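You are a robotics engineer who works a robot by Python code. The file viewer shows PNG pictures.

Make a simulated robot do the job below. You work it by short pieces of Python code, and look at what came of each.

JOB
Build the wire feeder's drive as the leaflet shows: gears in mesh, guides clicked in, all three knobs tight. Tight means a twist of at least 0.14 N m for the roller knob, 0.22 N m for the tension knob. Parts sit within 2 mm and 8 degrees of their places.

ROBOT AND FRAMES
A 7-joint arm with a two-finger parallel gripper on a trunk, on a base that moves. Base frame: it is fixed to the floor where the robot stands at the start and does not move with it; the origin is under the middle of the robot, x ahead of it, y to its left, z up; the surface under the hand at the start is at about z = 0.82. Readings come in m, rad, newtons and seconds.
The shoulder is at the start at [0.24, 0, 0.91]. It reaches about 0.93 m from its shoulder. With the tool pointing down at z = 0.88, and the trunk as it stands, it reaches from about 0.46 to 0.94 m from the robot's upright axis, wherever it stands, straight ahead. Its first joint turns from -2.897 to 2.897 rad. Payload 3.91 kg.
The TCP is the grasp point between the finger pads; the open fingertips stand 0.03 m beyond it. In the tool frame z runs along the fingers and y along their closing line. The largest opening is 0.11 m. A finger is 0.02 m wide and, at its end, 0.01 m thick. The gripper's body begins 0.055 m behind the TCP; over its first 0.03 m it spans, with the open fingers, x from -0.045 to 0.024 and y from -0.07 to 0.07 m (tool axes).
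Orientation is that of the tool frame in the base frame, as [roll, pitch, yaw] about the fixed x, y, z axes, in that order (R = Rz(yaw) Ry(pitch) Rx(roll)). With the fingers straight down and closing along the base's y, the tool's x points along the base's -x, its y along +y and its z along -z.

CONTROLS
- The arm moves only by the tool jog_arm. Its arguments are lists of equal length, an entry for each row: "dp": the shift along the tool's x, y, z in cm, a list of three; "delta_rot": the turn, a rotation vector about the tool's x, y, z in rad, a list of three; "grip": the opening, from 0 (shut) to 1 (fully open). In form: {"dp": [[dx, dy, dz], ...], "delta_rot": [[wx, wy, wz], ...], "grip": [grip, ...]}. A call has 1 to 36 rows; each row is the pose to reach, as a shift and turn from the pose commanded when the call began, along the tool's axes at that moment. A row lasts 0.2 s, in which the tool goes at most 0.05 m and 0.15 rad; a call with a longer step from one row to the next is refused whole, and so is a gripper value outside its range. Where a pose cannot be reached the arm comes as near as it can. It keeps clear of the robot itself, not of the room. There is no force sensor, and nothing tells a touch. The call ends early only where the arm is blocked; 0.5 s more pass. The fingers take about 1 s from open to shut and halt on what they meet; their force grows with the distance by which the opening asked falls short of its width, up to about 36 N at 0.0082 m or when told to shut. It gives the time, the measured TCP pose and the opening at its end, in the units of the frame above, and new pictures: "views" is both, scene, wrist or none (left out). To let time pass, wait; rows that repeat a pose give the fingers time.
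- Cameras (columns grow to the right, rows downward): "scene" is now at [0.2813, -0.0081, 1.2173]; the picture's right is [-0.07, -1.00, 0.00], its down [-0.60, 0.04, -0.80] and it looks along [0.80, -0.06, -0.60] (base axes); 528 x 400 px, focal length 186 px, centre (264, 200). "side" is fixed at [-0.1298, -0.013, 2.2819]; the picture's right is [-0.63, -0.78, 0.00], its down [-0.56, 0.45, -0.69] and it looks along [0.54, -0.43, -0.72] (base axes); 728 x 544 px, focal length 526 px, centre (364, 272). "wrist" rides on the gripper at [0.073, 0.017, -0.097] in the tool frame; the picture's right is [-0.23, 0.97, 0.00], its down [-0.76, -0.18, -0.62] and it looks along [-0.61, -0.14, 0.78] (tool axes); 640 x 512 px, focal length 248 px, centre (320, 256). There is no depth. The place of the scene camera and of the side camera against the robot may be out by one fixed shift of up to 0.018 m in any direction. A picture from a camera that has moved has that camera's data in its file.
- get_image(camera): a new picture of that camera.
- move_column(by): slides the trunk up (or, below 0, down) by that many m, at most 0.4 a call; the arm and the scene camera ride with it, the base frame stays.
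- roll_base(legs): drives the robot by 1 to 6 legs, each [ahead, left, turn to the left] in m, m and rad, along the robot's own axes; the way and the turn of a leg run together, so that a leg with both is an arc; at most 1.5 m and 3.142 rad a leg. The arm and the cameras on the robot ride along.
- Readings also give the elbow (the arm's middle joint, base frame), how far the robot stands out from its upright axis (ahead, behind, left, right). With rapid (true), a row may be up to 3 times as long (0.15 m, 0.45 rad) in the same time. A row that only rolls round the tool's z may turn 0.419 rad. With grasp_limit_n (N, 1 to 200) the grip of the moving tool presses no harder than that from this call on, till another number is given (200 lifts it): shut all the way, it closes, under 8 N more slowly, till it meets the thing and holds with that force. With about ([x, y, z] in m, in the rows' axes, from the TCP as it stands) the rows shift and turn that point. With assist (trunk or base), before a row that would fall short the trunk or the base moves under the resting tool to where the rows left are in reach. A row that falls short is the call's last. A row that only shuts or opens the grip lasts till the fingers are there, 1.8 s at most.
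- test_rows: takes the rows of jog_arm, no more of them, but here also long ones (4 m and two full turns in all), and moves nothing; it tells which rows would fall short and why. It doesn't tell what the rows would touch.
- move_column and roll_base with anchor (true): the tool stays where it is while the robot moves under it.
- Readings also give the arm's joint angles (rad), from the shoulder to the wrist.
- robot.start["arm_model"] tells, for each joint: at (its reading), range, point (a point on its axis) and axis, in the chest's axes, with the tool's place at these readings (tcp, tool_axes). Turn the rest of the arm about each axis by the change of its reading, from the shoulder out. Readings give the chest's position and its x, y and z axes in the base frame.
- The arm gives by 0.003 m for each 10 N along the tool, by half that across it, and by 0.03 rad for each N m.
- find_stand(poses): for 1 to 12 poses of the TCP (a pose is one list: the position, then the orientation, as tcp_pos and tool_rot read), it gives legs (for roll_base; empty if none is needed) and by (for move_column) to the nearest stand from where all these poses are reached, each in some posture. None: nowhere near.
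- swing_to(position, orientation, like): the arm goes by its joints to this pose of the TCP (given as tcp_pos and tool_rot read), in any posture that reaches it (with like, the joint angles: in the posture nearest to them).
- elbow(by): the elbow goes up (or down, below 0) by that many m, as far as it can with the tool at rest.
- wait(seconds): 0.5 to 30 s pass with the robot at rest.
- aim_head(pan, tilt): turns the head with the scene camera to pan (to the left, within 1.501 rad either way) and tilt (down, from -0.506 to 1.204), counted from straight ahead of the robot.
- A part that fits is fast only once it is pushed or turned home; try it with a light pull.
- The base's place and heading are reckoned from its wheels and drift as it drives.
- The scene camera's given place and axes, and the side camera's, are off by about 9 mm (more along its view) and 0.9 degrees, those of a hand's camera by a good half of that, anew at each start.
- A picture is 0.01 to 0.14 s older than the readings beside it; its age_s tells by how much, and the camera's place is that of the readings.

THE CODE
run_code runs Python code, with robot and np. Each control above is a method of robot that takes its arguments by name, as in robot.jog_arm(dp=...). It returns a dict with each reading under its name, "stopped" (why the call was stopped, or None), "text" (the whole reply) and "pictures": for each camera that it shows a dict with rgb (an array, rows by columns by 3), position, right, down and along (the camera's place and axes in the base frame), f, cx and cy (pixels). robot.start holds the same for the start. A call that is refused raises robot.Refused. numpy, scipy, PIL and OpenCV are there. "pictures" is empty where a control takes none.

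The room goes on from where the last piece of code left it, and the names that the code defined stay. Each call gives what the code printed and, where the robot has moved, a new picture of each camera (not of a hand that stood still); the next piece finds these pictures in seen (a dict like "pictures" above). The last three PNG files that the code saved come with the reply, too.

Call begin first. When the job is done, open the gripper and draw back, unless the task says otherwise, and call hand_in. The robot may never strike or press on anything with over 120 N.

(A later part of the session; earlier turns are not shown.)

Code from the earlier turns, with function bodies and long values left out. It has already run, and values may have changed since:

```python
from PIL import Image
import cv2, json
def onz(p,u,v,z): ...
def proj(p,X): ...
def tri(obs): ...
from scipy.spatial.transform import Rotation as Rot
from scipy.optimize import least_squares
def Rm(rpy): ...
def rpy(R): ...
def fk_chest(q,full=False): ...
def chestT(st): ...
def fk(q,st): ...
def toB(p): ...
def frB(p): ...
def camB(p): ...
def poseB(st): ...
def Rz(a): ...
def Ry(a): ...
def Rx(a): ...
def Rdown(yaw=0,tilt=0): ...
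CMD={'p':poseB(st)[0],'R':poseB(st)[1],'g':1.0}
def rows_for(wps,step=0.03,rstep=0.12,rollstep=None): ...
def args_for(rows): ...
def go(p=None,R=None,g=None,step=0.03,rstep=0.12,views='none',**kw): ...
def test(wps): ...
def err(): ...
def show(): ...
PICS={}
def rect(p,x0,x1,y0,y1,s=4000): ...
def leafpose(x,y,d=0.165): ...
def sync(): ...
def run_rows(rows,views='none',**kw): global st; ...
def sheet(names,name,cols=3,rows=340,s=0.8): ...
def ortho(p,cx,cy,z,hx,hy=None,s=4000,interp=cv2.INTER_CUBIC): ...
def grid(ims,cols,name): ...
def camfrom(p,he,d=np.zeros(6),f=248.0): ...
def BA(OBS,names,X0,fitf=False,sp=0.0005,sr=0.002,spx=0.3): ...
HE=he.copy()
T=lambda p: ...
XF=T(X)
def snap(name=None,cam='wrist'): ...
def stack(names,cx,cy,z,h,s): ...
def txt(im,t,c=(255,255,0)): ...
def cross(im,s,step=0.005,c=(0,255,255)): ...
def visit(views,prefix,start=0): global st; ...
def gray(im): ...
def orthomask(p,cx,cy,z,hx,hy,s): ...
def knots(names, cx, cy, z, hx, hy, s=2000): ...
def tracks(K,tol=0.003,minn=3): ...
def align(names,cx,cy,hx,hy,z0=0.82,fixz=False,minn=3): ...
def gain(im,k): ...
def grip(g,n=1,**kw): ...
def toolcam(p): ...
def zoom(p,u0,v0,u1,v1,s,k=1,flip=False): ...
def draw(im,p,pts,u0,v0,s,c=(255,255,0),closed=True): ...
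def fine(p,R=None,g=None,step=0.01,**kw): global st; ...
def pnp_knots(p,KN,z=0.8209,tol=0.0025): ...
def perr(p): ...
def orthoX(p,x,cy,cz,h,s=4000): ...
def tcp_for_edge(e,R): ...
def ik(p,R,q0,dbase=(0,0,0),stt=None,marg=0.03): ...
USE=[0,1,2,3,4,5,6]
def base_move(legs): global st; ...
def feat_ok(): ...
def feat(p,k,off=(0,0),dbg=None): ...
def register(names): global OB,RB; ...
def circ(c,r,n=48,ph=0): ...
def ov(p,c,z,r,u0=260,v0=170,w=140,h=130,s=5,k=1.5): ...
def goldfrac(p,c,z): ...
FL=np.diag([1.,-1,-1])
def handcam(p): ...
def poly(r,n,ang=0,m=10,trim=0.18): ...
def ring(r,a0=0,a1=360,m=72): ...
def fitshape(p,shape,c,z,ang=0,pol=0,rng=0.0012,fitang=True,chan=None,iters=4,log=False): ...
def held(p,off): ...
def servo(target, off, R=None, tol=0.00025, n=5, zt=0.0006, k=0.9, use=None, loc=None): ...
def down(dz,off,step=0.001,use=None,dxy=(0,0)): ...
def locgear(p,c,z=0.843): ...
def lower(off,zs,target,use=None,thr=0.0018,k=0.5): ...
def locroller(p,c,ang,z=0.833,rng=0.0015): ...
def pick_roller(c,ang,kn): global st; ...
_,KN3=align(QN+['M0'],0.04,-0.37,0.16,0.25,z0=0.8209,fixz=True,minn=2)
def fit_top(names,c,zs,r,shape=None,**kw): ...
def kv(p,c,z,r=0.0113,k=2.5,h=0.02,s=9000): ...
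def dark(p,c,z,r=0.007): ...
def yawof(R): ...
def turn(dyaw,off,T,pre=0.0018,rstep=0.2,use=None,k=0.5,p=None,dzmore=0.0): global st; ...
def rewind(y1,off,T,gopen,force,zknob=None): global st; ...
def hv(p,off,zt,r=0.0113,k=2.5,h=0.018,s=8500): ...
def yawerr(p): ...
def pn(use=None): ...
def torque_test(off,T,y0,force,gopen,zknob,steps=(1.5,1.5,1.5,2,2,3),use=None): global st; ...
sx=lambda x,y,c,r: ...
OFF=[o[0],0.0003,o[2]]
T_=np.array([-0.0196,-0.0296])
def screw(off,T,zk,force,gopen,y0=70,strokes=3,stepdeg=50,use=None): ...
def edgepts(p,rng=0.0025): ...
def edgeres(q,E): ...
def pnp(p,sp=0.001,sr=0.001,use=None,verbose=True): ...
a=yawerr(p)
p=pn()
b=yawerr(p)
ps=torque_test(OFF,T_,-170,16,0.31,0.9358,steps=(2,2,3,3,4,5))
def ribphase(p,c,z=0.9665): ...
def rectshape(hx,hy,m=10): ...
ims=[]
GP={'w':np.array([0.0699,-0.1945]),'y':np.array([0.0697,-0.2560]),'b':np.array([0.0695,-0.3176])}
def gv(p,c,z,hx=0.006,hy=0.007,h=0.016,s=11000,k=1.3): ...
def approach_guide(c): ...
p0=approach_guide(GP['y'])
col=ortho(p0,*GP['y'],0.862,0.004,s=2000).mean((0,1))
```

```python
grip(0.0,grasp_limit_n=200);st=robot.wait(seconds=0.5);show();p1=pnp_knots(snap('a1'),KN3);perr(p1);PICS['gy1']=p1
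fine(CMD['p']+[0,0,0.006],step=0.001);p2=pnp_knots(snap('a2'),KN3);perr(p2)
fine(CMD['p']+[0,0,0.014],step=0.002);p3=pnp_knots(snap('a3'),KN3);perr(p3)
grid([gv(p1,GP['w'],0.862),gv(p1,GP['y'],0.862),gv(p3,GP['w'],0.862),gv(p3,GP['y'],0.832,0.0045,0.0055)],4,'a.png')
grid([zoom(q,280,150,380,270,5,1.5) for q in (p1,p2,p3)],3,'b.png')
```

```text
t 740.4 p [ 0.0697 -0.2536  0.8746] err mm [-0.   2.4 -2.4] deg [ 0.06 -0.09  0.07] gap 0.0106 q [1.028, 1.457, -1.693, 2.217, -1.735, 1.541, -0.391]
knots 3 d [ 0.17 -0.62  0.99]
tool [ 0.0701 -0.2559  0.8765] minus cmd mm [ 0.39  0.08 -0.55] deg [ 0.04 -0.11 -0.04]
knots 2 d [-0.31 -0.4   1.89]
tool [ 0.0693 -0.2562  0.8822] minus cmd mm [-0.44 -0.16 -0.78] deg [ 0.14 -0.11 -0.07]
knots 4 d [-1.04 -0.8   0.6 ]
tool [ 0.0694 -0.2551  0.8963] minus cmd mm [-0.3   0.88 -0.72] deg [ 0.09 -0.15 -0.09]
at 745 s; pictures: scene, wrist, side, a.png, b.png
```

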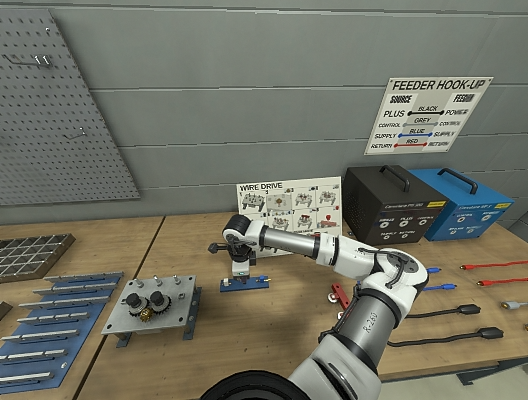

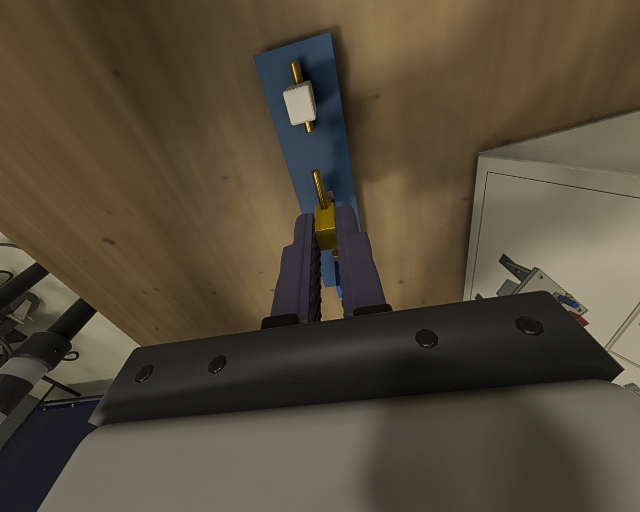

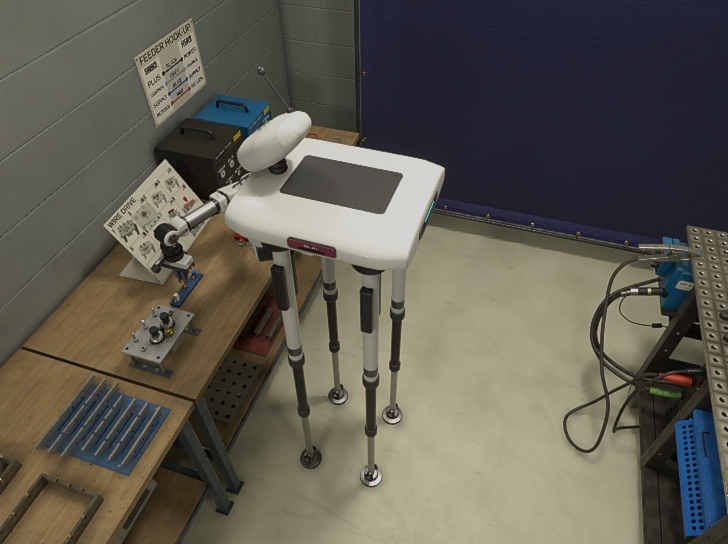

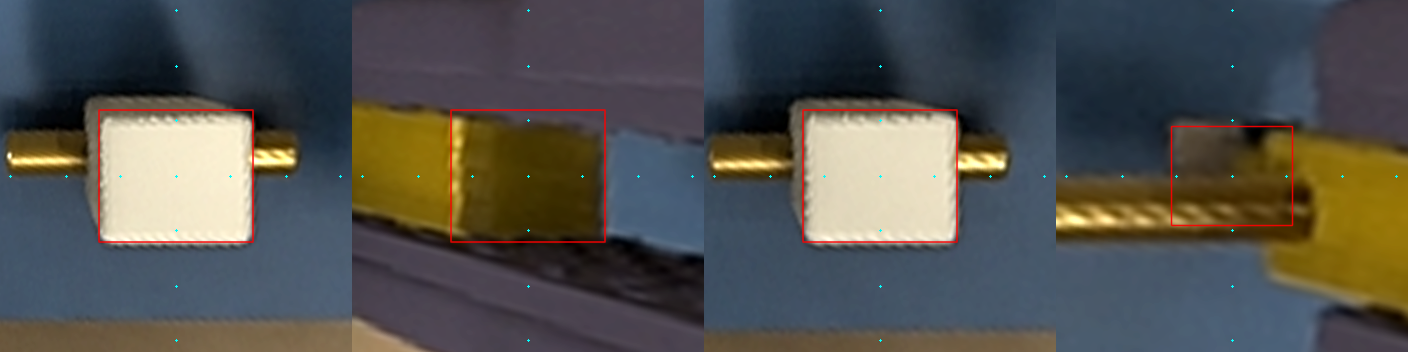

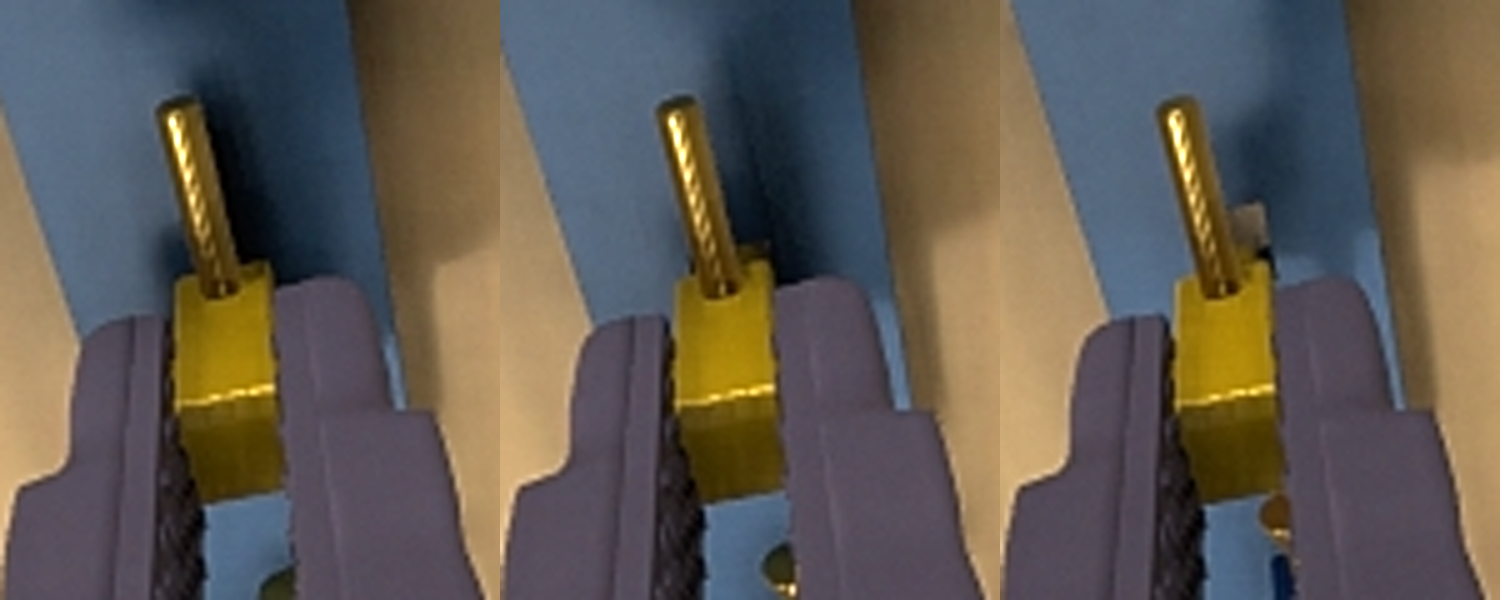

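```python
SY=np.array([0.0,-0.077]);ztop=p1['tp'][2]-0.862
go([*GP['y'],1.03],step=0.02);go([*SY,1.03],Rdown(-90));fine([*SY,1.0],step=0.01)
p=pnp(snap('a'));perr(p);CMD['p']=p['tp'].copy()
grid([gv(handcam(q),[0,0],z,0.007,0.006,h=0.02,s=9000) for q in (p1,p) for z in (-ztop,-ztop-0.024,-ztop-0.03)],3,'a.png')
```

```text
feat [1, 3] edge [15 28  0] rms 0.1 d [1.11 0.69 1.47] [ 0.01 -0.    0.02]
tool [-0.0003 -0.0753  0.9995] minus cmd mm [-0.26  1.72 -0.51] deg [-0.08 -0.1   0.23]
at 750 s; pictures: scene, wrist, side, a.png
```

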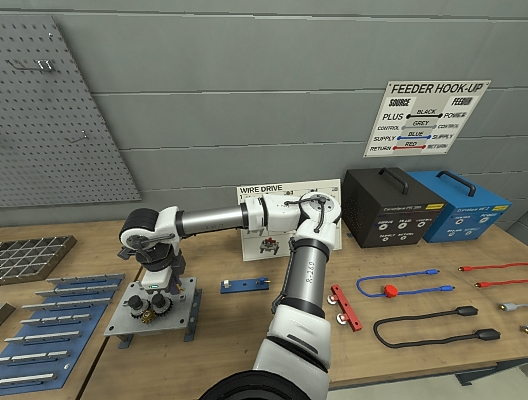

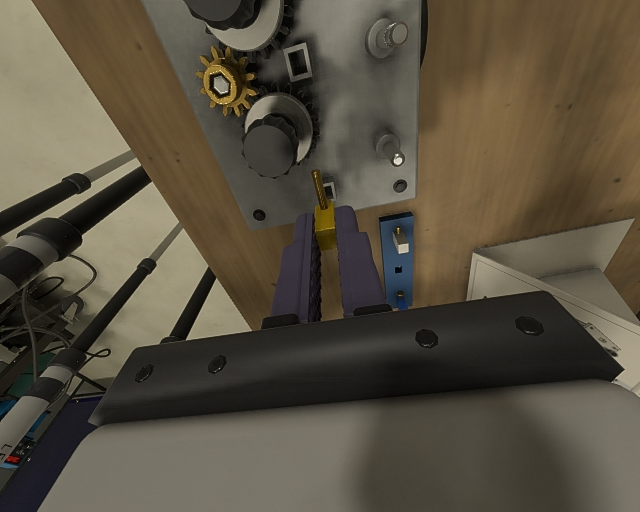

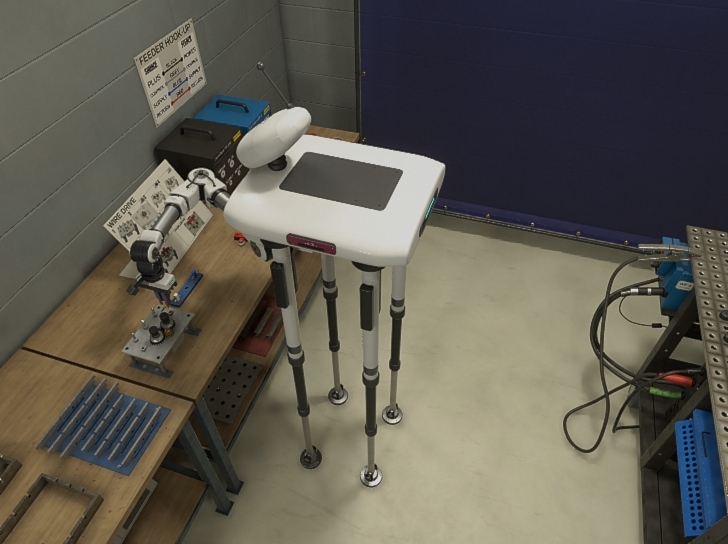

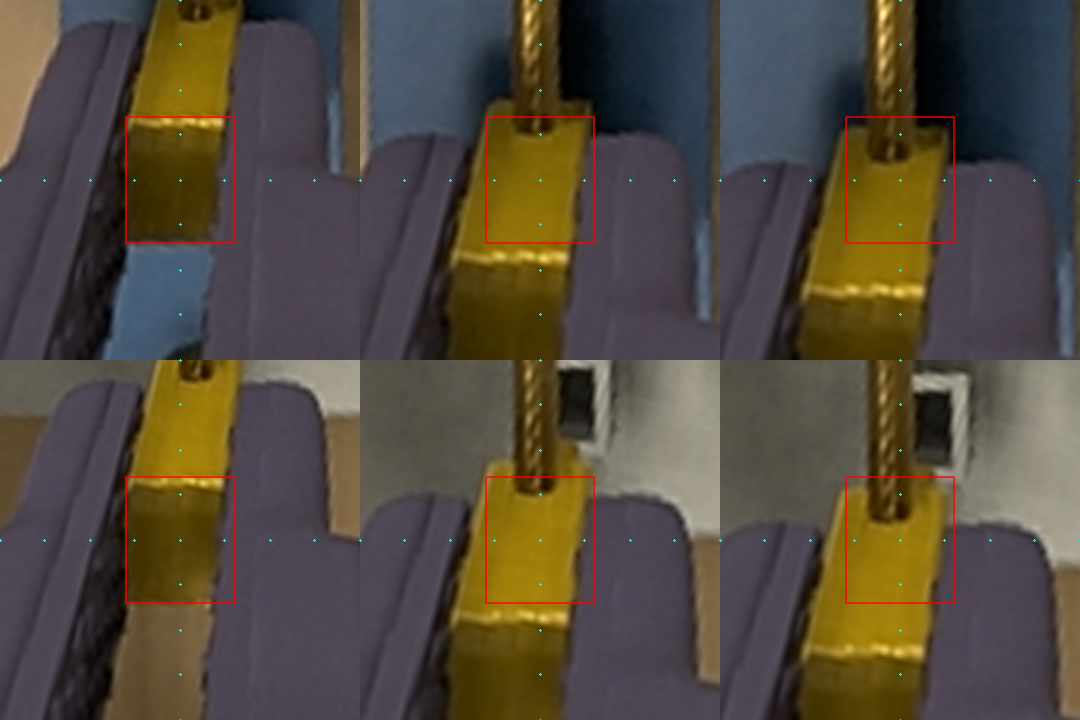

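```python
_featblob=feat
def feat(p,k,off=(0,0),dbg=None):
    if k<4: return _featblob(p,k,off,dbg)
    X=XF[k]
    if orthomask(p,X[0],X[1],X[2],0.0065,0.0065,2000).min()==0: return None
    try: F=fitshape(p,rectshape(0.0042,0.0052),X[:2],X[2],pol=1,fitang=False,rng=0.0016,log=True,iters=3)
    except Exception: return None
    if dbg is not None: dbg.append((k,F))
    col=ortho(p,F['c'][0],F['c'][1],X[2],0.0035,0.0045,2000).astype(float)
    if F['res']>0.13 or abs(F['grow'])>0.35 or np.linalg.norm(F['c']-X[:2])>0.003 or np.percentile(col[...,0]-col[...,2],90)>28: return None
    return proj(p,np.r_[F['c'],X[2]])
for n in ['C1','C6','C9','S0']:
    dbg=[];[feat(PICS[n],k,dbg=dbg) for k in (4,5,6)];print(n,[(k,(f['c']*1000).round(2),float(f['grow']),f['res']) for k,f in dbg])
dbg=[];[feat(p,k,dbg=dbg) for k in (4,5,6)];print(dbg)
p=pnp(snap('a'));perr(p)
OFF=[-0.0002,0.0004,-(ztop+0.029)]
fine([*SY,0.9376-OFF[2]+0.004],step=0.004)
p=servo([*SY,0.9376],OFF,tol=0.0004,n=4,k=0.7);pnp(snap('s'))
def sockview(p,S_):
    im=zoom(p,280,150,380,270,6,1.5);draw(im,p,[[S_[0]+a*0.0042,S_[1]+b*0.0052,0.9236] for a,b in ((1,1),(1,-1),(-1,-1),(-1,1))],280,150,6,(255,0,0));return im
Image.fromarray(sockview(p,SY)).save('a.png')
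```

```text
C1 [(5, array([0.05, 0.09]), -0.14, 0.068), (6, array([  0.12, -76.97]), -0.09, 0.055)]
C6 [(4, array([-0.11, 77.3 ]), -0.29, 0.142), (5, array([ 0.02, -0.16]), -0.24, 0.113), (6, array([  0.03, -77.24]), -0.33, 0.134)]
C9 [(4, array([-0.04, 77.13]), -0.27, 0.07), (5, array([-0.05,  0.08]), -0.31, 0.102), (6, array([ -0.02, -77.02]), -0.24, 0.052)]
S0 [(4, array([ 0.03, 77.11]), -0.15, 0.062), (5, array([0.07, 0.1 ]), -0.12, 0.071), (6, array([  0.03, -77.06]), -0.08, 0.073)]
[(5, {'c': array([-0.    ,  0.0002]), 'ang': 0.0, 'grow': np.float64(-0.13), 'res': 0.08}), (6, {'c': array([-0.0001, -0.0772]), 'ang': 0.0, 'grow': np.float64(-0.08), 'res': 0.226})]
feat [1, 3, 5] edge [16 28  0] rms 0.15 d [1.13 0.45 1.29] [0.02 0.01 0.01]
tool [-0.0002 -0.0755  0.9993] minus cmd mm [ 0.02 -0.24 -0.18] deg [-0.07 -0.08  0.23]
servo [-0.08  0.65 -0.14] tilt [ 0.01 -0.09  0.22]
servo [-0.03  0.59 -0.1 ] tilt [ 0.01 -0.08  0.22]
servo [-0.23 -0.32 -0.11] tilt [-0.04 -0.14  0.19]
feat [1, 3, 5] edge [16 25  0] rms 0.19 d [0.13 0.32 1.76] [0.03 0.03 0.04]
at 754 s; pictures: scene, wrist, side, a.png
```

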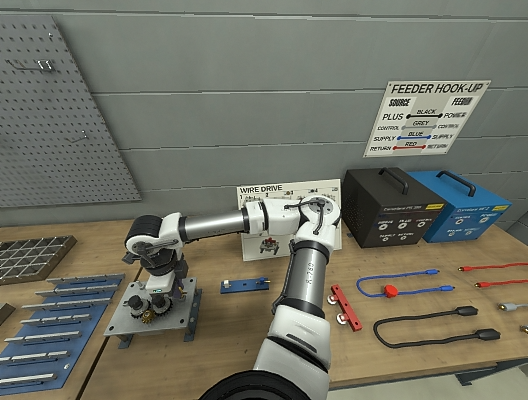

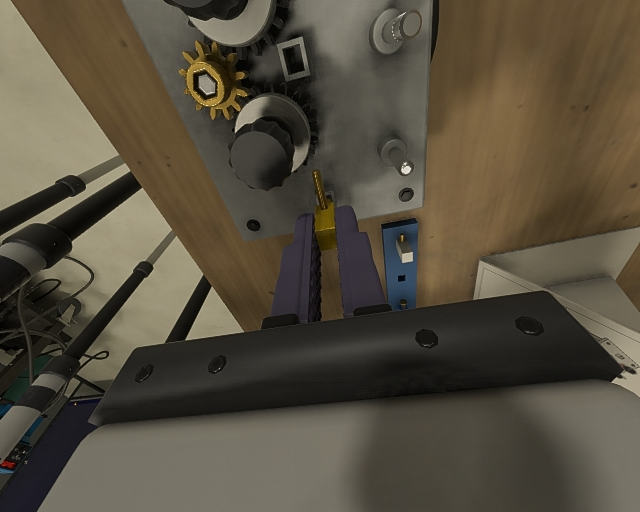

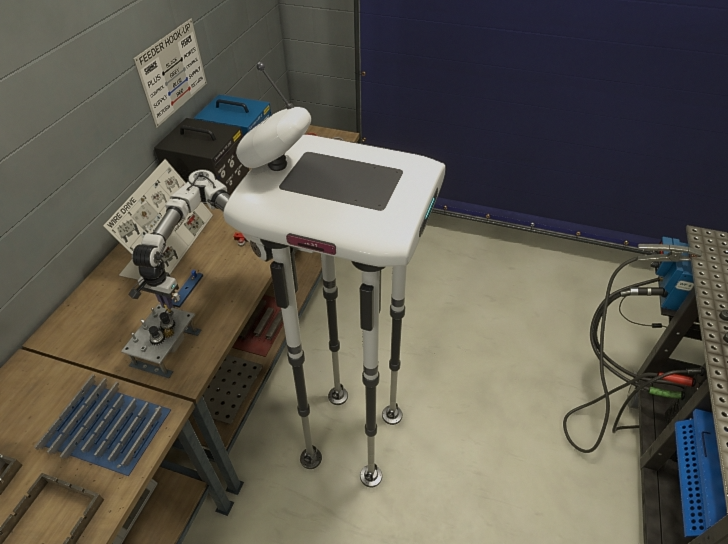

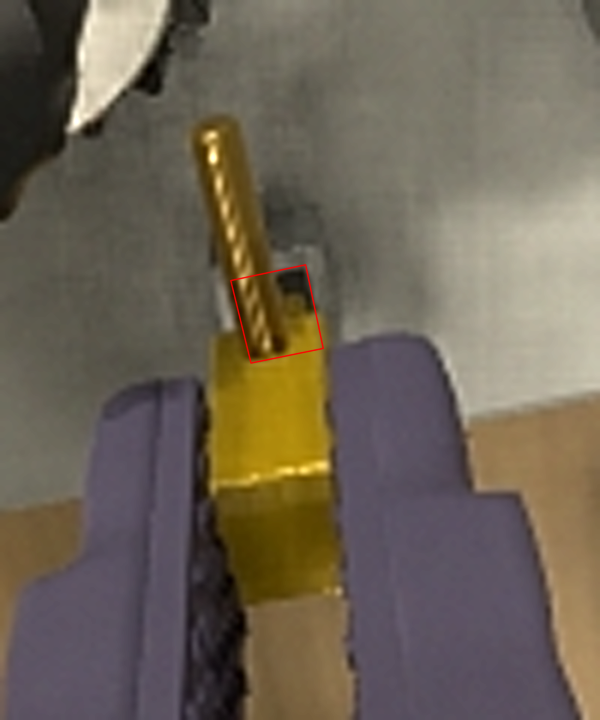

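```python
ps=lower(OFF,[0.935,0.933,0.931,0.929,0.927,0.925,0.9235,0.922],SY,thr=0.002)
grid([cv2.resize(sockview(q,SY),None,fx=0.62,fy=0.62,interpolation=cv2.INTER_AREA) for q in ps],4,'a.png')
```

```text
held [ -0.16 -77.28 934.12] tool-cmd [-0.45  0.5  -0.88] [-0.08 -0.13  0.25] gap 0.0106
held [  0.87 -77.4  932.03] tool-cmd [ 0.58  0.28 -0.97] [-0.14 -0.03  0.34] gap 0.0106
held [ -0.18 -77.32 930.94] tool-cmd [-0.11  0.29 -0.06] [-0.31 -0.12  0.26] gap 0.0106
held [  0.1  -77.31 928.91] tool-cmd [ 0.16  0.15 -0.1 ] [-0.32 -0.02  0.19] gap 0.0106
held [  0.16 -77.34 927.51] tool-cmd [ 0.24 -0.04  0.5 ] [-0.32 -0.05  0.26] gap 0.0106
held [  0.15 -77.33 925.75] tool-cmd [ 0.28 -0.12  0.75] [-0.43 -0.1   0.29] gap 0.0106
held [  0.2  -77.39 924.53] tool-cmd [ 0.33 -0.44  1.03] [-0.3  -0.21  0.25] gap 0.0106
held [ -0.22 -77.66 923.56] tool-cmd [ 0.04 -1.03  1.56] [-0.14 -0.15  0.09] gap 0.0106
at 765 s; pictures: scene, wrist, side, a.png
```

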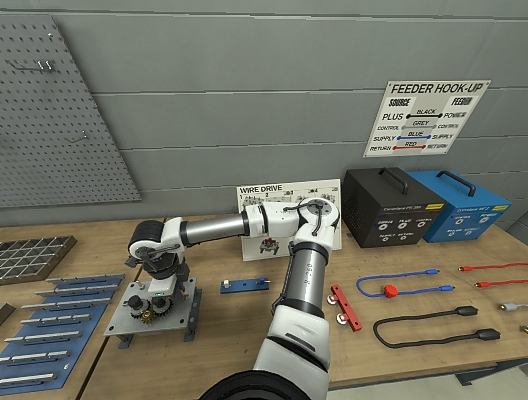

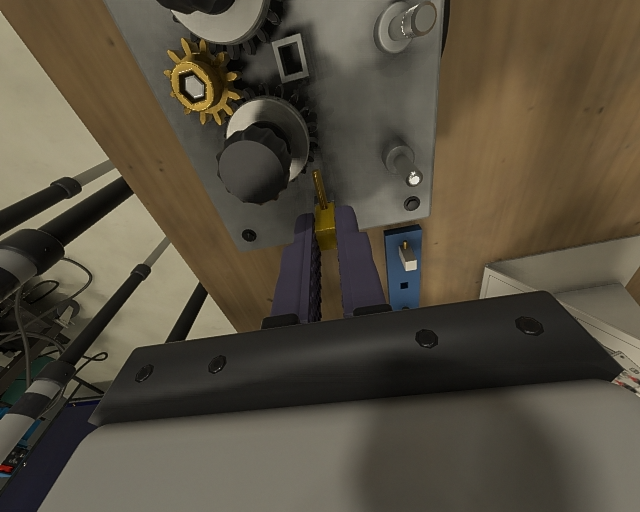

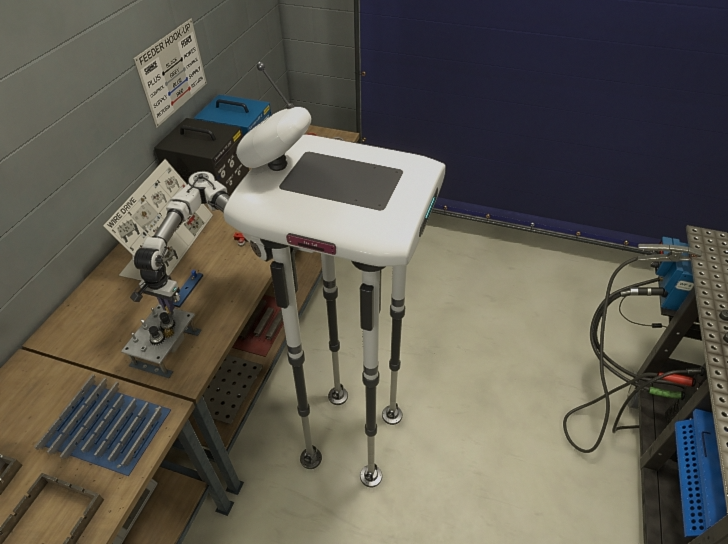

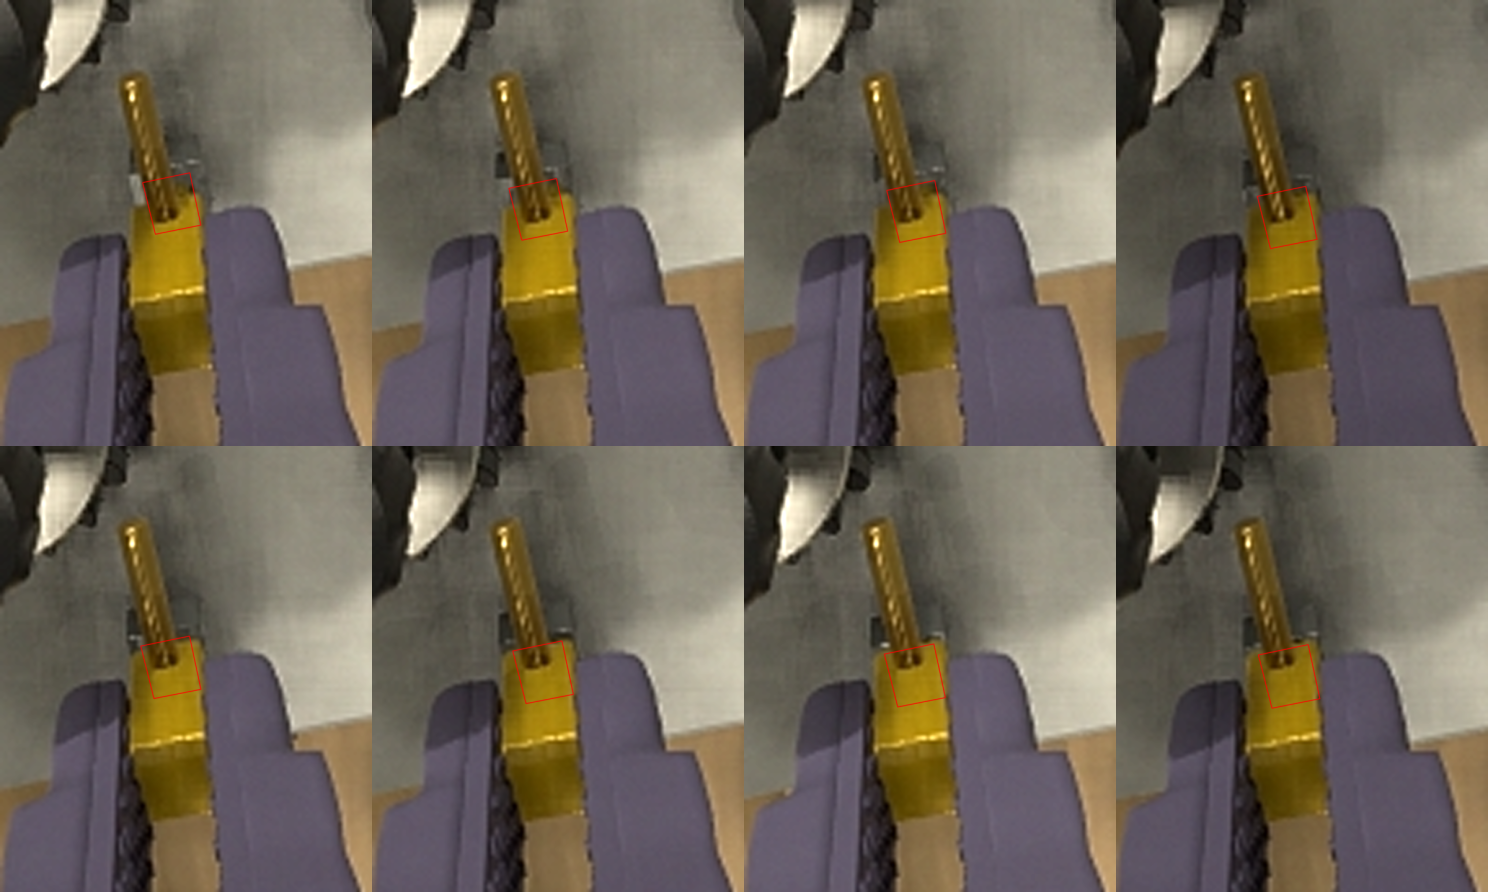

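```python
ps=[]
for dz in (0.0015,0.0015,0.0015): ps.append(down(dz,OFF))
for dz in (-0.006,-0.0015,-0.001): ps.append(down(dz,OFF))
grid([cv2.resize(sockview(q,SY),None,fx=0.62,fy=0.62,interpolation=cv2.INTER_AREA) for q in ps],4,'a.png')
```

```text
held [ -0.21 -77.66 923.56] tool-cmd [ 0.04 -1.    3.06] [-0.18 -0.18  0.09] gap 0.0106
held [ -0.17 -77.62 923.6 ] tool-cmd [ 0.09 -0.97  4.59] [-0.18 -0.15  0.1 ] gap 0.0106
held [ -0.18 -77.64 923.58] tool-cmd [ 0.07 -1.09  6.08] [-0.04 -0.17  0.1 ] gap 0.0106
held [ -0.17 -77.64 923.59] tool-cmd [ 0.13 -1.02  0.09] [-0.13 -0.11  0.1 ] gap 0.0106
held [ -0.18 -77.65 923.59] tool-cmd [ 0.14 -1.01 -1.41] [-0.15 -0.08  0.1 ] gap 0.0106
held [  0.16 -77.29 925.72] tool-cmd [ 0.5  -0.38 -0.29] [-0.51 -0.06  0.25] gap 0.0106
at 772 s; pictures: scene, wrist, side, a.png
```

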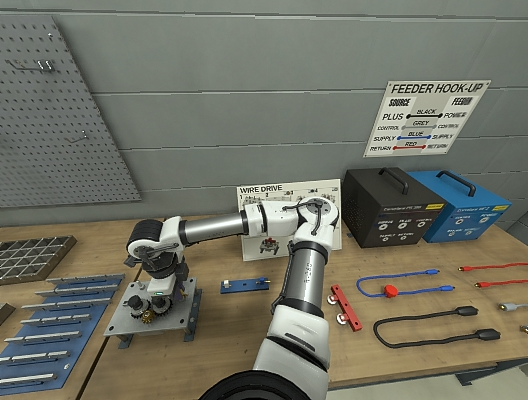

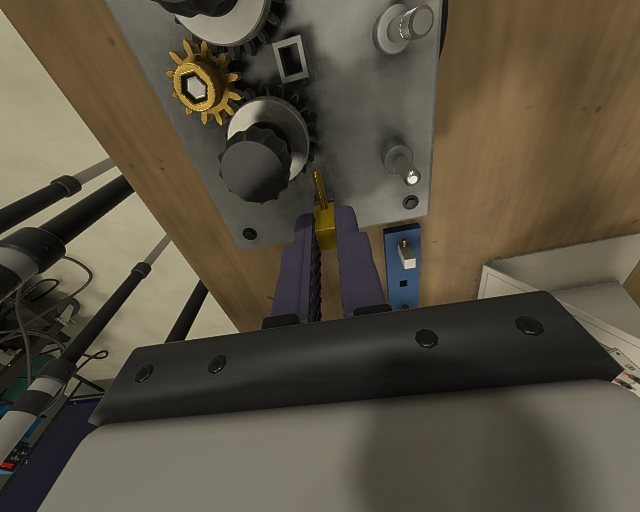

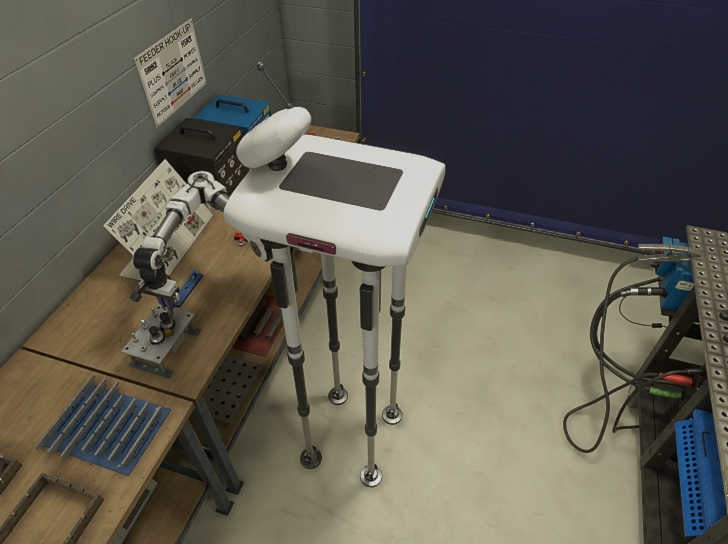

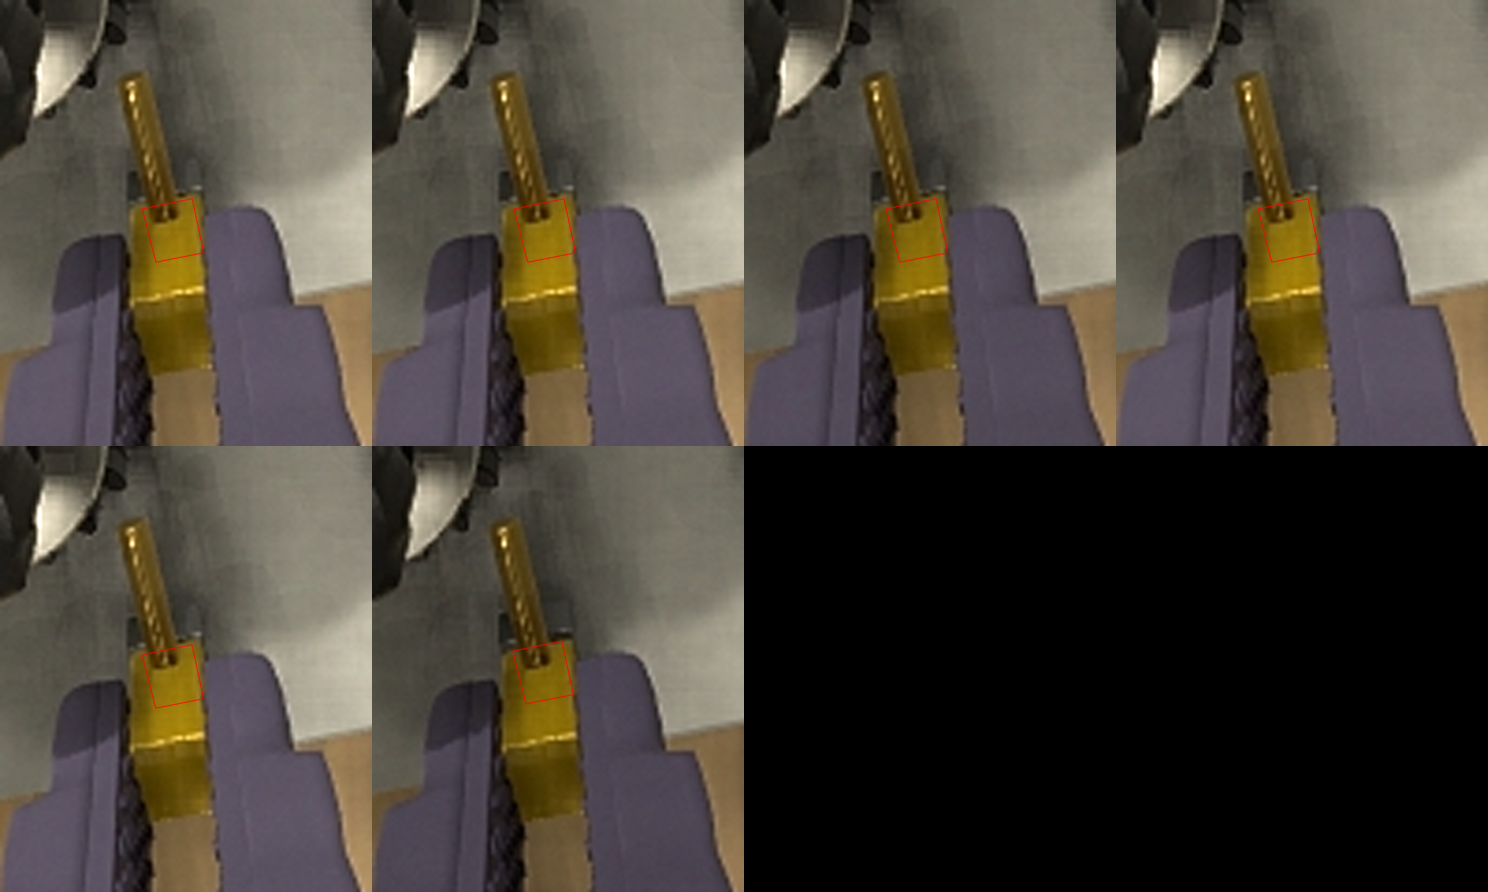

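```python
def cmdz(z,off,use=None):
    hc=CMD['p']+CMD['R']@FL@np.array(off);return down(hc[2]-z,off,use=use)
for z in (0.9215,0.9185): p=cmdz(z,OFF)
z0=held(p,OFF)[2]
p=cmdz(z0,OFF);p=cmdz(z0+0.0011,OFF);z1=held(p,OFF)[2];print('moved under pull',(z1-z0)*1000)
p=cmdz(z0-0.003,OFF);p=cmdz(z0-0.0005,OFF)
grip(0.18,n=2);st=robot.wait(seconds=0.5);go(CMD['p']+[0,0,0.03],step=0.004);fine(CMD['p']+[0,0,0.02]);p=pnp(snap('a'));perr(p)
grid([gv(p,SY,0.9526)],1,'a.png')
```

```text
held [  0.15 -77.4  923.46] tool-cmd [ 0.23 -0.64  1.96] [-0.32 -0.4   0.23] gap 0.0106
held [  0.05 -77.36 923.45] tool-cmd [ 0.08 -0.6   4.95] [-0.31 -0.46  0.23] gap 0.0106
held [ -1.19 -79.66 920.63] tool-cmd [-0.86 -2.92 -2.82] [-0.29 -0.06  0.33] gap 0.0106
held [ -0.29 -77.38 924.28] tool-cmd [-0.11 -0.58 -0.27] [-0.36 -0.27  0.11] gap 0.0106
moved under pull 0.8344256928496385
held [  0.11 -77.36 923.44] tool-cmd [ 0.29 -0.58  3.  ] [-0.33 -0.27  0.21] gap 0.0106
held [  0.12 -77.36 923.53] tool-cmd [ 0.34 -0.55  0.58] [-0.37 -0.22  0.21] gap 0.0106
feat [1, 3, 5] edge [17 28  0] rms 0.13 d [-0.32  0.88  0.39] [0.02 0.02 0.01]
tool [ 0.001  -0.0761  1.0156] minus cmd mm [ 0.99  0.27 -0.8 ] deg [0.12 0.04 0.22]
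at 785 s; pictures: scene, wrist, side, a.png
```

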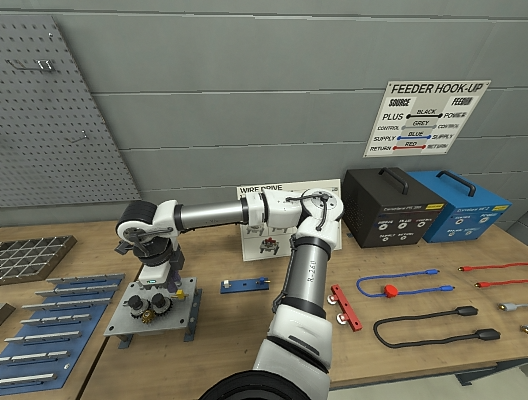

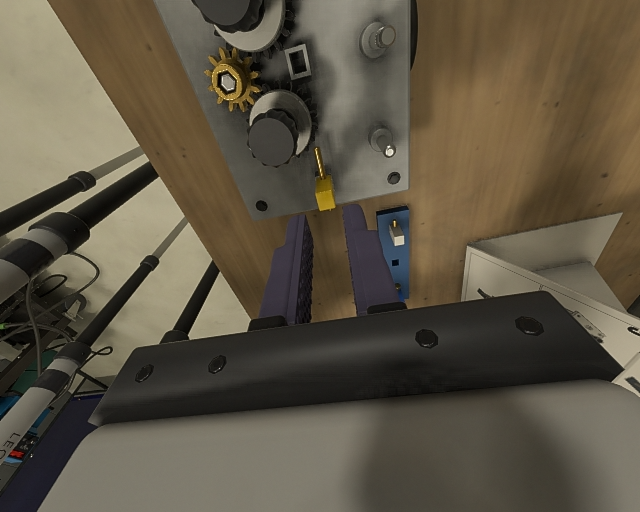

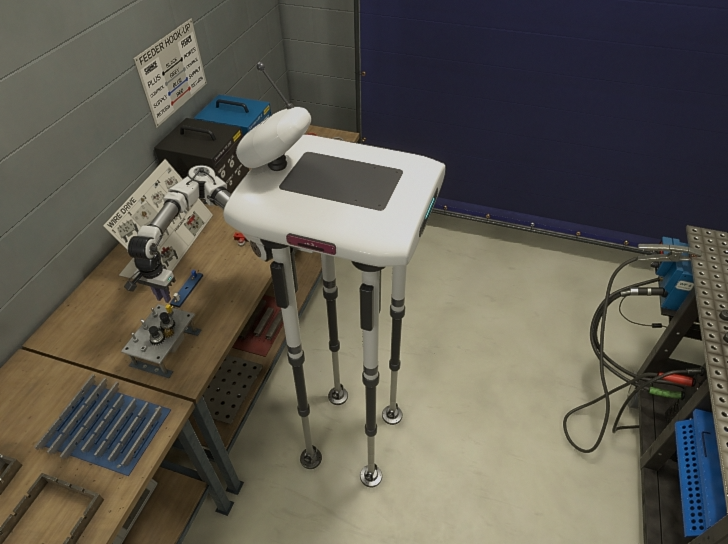

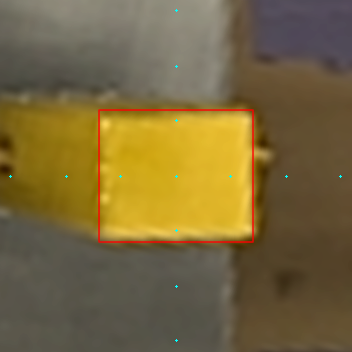

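```python
D0=np.array([0.0005,0.0005,0.001,0,0,0.])
def pnp(p,sp=0.001,sr=0.001,use=None,verbose=True):
    best=None
    for start in range(2):
        d0=D0 if start==0 else np.r_[p['cmd'][0]-camfrom(p,HE)['tp'],0,0,0]
        q=camfrom(p,HE,d0);s=None
        for it in range(3):
            ob=[(k,feat(q,k)) for k in (use or USE)];ob=[(k,u) for k,u in ob if u is not None];E=edgepts(q,0.0035 if it==0 else 0.0025)
            if not ob and len(E)<5: break
            XX=XF[[k for k,u in ob]].reshape(-1,3);U=np.array([u for k,u in ob]).reshape(-1,2)
            def f(d):
                c=camfrom(p,HE,d);return np.r_[((proj(c,XX)-U)/0.15).ravel(),edgeres(c,E)/0.0006,(d[:3]-D0[:3])/sp,d[3:]/sr]
            s=least_squares(f,d0,x_scale='jac',loss='soft_l1');q=camfrom(p,HE,s.x)
        if s is None or (not ob and len(E)<5): continue
        rms=(proj(q,XX)-U).std() if ob else 0.3
        q['d']=s.x;q['nf']=len(ob);q['info']=('feat',[k for k,u in ob],'edge',np.bincount([k for k,u in E],minlength=3),'rms',round(float(rms),2),'d',(s.x[:3]*1000).round(2))
        sc=len(ob)-4*rms
        if best is None or sc>best[0]: best=(sc,q)
        if len(ob)>=3 and rms<0.25: break
    if best is None: print('no features');p=dict(p);p['nf']=0;p['info']=();return p
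    if verbose: print(*best[1]['info'])
    return best[1]
def down(dz,off,step=0.001,use=None,dxy=(0,0)):
    fine(CMD['p']+[dxy[0],dxy[1],-dz],step=step);p=pnp(snap('s'),use=use,verbose=False)
    print('held',(held(p,off)*1000).round(2),'tool-cmd',((p['tp']-CMD['p'])*1000).round(2),np.degrees(Rot.from_matrix(p['tR']@CMD['R'].T).as_rotvec()).round(2),'gap',st['finger_gap'],p['info'][1::4]);return p
USE=[0,1,2,3,4,5]
CMD['p']=p['tp'].copy();OFF0=[0,0.0004,-0.0435]
fine([*SY,0.975],step=0.005);p=servo([*SY,0.9236],OFF0,tol=0.0005,n=3,k=0.7)
grip(0.0);st=robot.wait(seconds=0.5);p=pnp(snap('s'));perr(p)
o=FL@p['tR'].T@(np.array([*SY,0.9236])-p['tp']);print(o);OFF=[o[0],0.0004,o[2]]
for z in (0.9248,0.927,0.931,0.937): p=cmdz(z,OFF)
Image.fromarray(sockview(p,SY)).save('a.png')
```

```text
servo [-0.23  0.36  0.6 ] tilt [0.07 0.1  0.24]
servo [-0.28  0.37 -0.42] tilt [0.07 0.17 0.21]
feat [5] edge [12 23  0] rms 0.02 d [2.3  1.77 1.72]
tool [ 0.0004 -0.0769  0.9666] minus cmd mm [-0.15  0.4  -0.07] deg [0.06 0.08 0.2 ]
[-0.0002  0.0004 -0.043 ]
held [ -0.07 -76.99 923.64] tool-cmd [-0.22  0.41 -1.16] [0.06 0.03 0.19] gap 0.0109 ([5], 0.02)
held [ -0.32 -76.79 926.73] tool-cmd [-0.58  0.56 -0.27] [ 0.12 -0.12  0.21] gap 0.0109 ([5], 0.03)
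held [ -0.32 -76.73 931.33] tool-cmd [-0.42  0.62  0.33] [0.12 0.07 0.25] gap 0.0109 ([1, 3, 5], 0.17)
held [ -0.31 -77.13 937.17] tool-cmd [-0.42  0.32  0.17] [-0.01  0.07  0.18] gap 0.0109 ([1, 3, 5], 0.18)
at 797 s; pictures: scene, wrist, side, a.png
```

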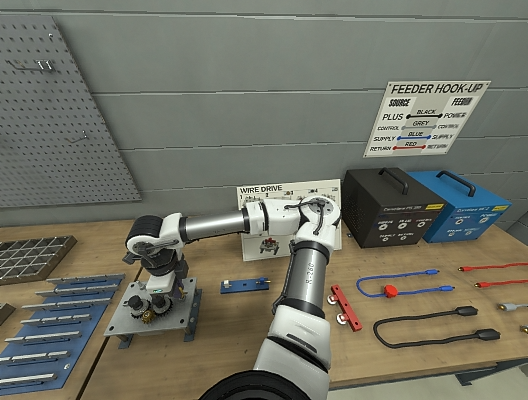

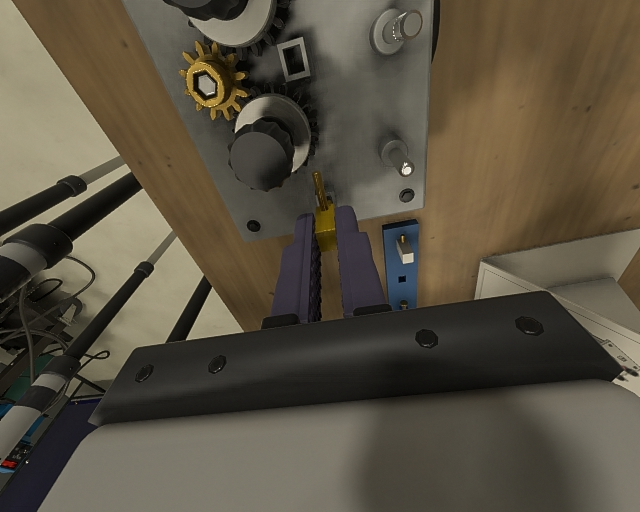

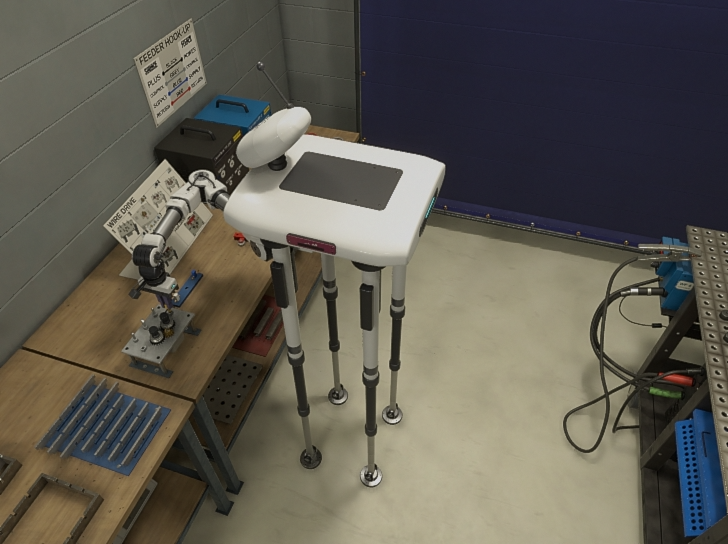

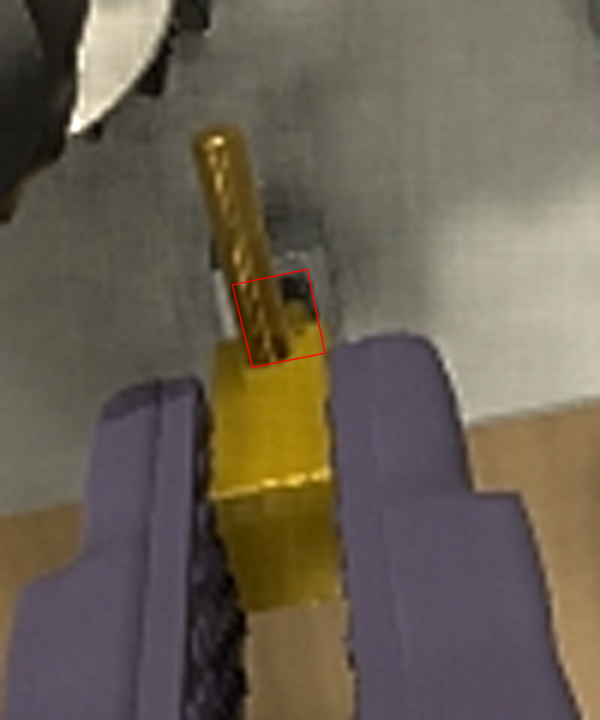

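```python
ps=lower(OFF,[0.934,0.931,0.928,0.926,0.9245,0.923,0.9215],SY,thr=0.003)
for z in (0.9195,0.9175): p=cmdz(z,OFF)
def lightpull(S_,off,force=1.5):
    global st
    p=pnp(snap('s'),verbose=False);z0=held(p,off)[2];cmdz(z0-0.0003,off)
    grip(0.16,n=2);st=robot.wait(seconds=0.5);pa=pnp(snap('s'),verbose=False)
    grip(0.0,grasp_limit_n=force);st=robot.wait(seconds=1.0);print('gap',st['finger_gap'])
    pb=cmdz(z0+0.005,off)
    grid([gv(q,S_,0.9526,h=0.018) for q in (pa,pb)],2,'a.png');return pa,pb
pa,pb=lightpull(SY,OFF)
```

```text
held [ -0.2  -77.19 934.77] tool-cmd [-0.41  0.09  0.76] [0.13 0.15 0.23] gap 0.0109 ([1, 3, 5], 0.14)
held [ -0.25 -76.77 931.  ] tool-cmd [-0.57  0.48 -0.  ] [0.04 0.13 0.22] gap 0.0109 ([1, 3, 5], 0.19)
held [ -0.11 -76.77 928.03] tool-cmd [-0.55  0.58  0.02] [0.07 0.14 0.26] gap 0.0109 ([1, 5], 0.14)
held [ -0.07 -76.8  926.79] tool-cmd [-0.64  0.65  0.79] [0.09 0.05 0.2 ] gap 0.0109 ([5], 0.03)
held [ -0.1  -76.81 925.7 ] tool-cmd [-0.66  0.76  1.2 ] [0.06 0.1  0.18] gap 0.0109 ([5], 0.03)
held [ -0.13 -77.21 923.75] tool-cmd [-0.76  0.33  0.75] [0.23 0.08 0.17] gap 0.0109 ([5], 0.02)
held [ -0.13 -77.   923.69] tool-cmd [-0.85  0.49  2.19] [0.15 0.04 0.17] gap 0.0109 ([5], 0.03)
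held [ -0.13 -76.99 923.69] tool-cmd [-0.9   0.56  4.19] [ 0.07 -0.02  0.16] gap 0.0109 ([5], 0.03)
held [ -0.12 -76.99 923.69] tool-cmd [-0.91  0.54  6.19] [ 0.09 -0.05  0.16] gap 0.0109 ([5], 0.03)
held [ -0.12 -76.99 923.71] tool-cmd [-0.83  0.57  0.33] [0.07 0.07 0.16] gap 0.0109 ([5], 0.03)
gap 0.0118
held [ -0.29 -76.91 930.  ] tool-cmd [-0.99  0.64  1.32] [0.07 0.06 0.17] gap 0.0118 ([1, 5], 0.23)
at 816 s; pictures: scene, wrist, side, a.png
```

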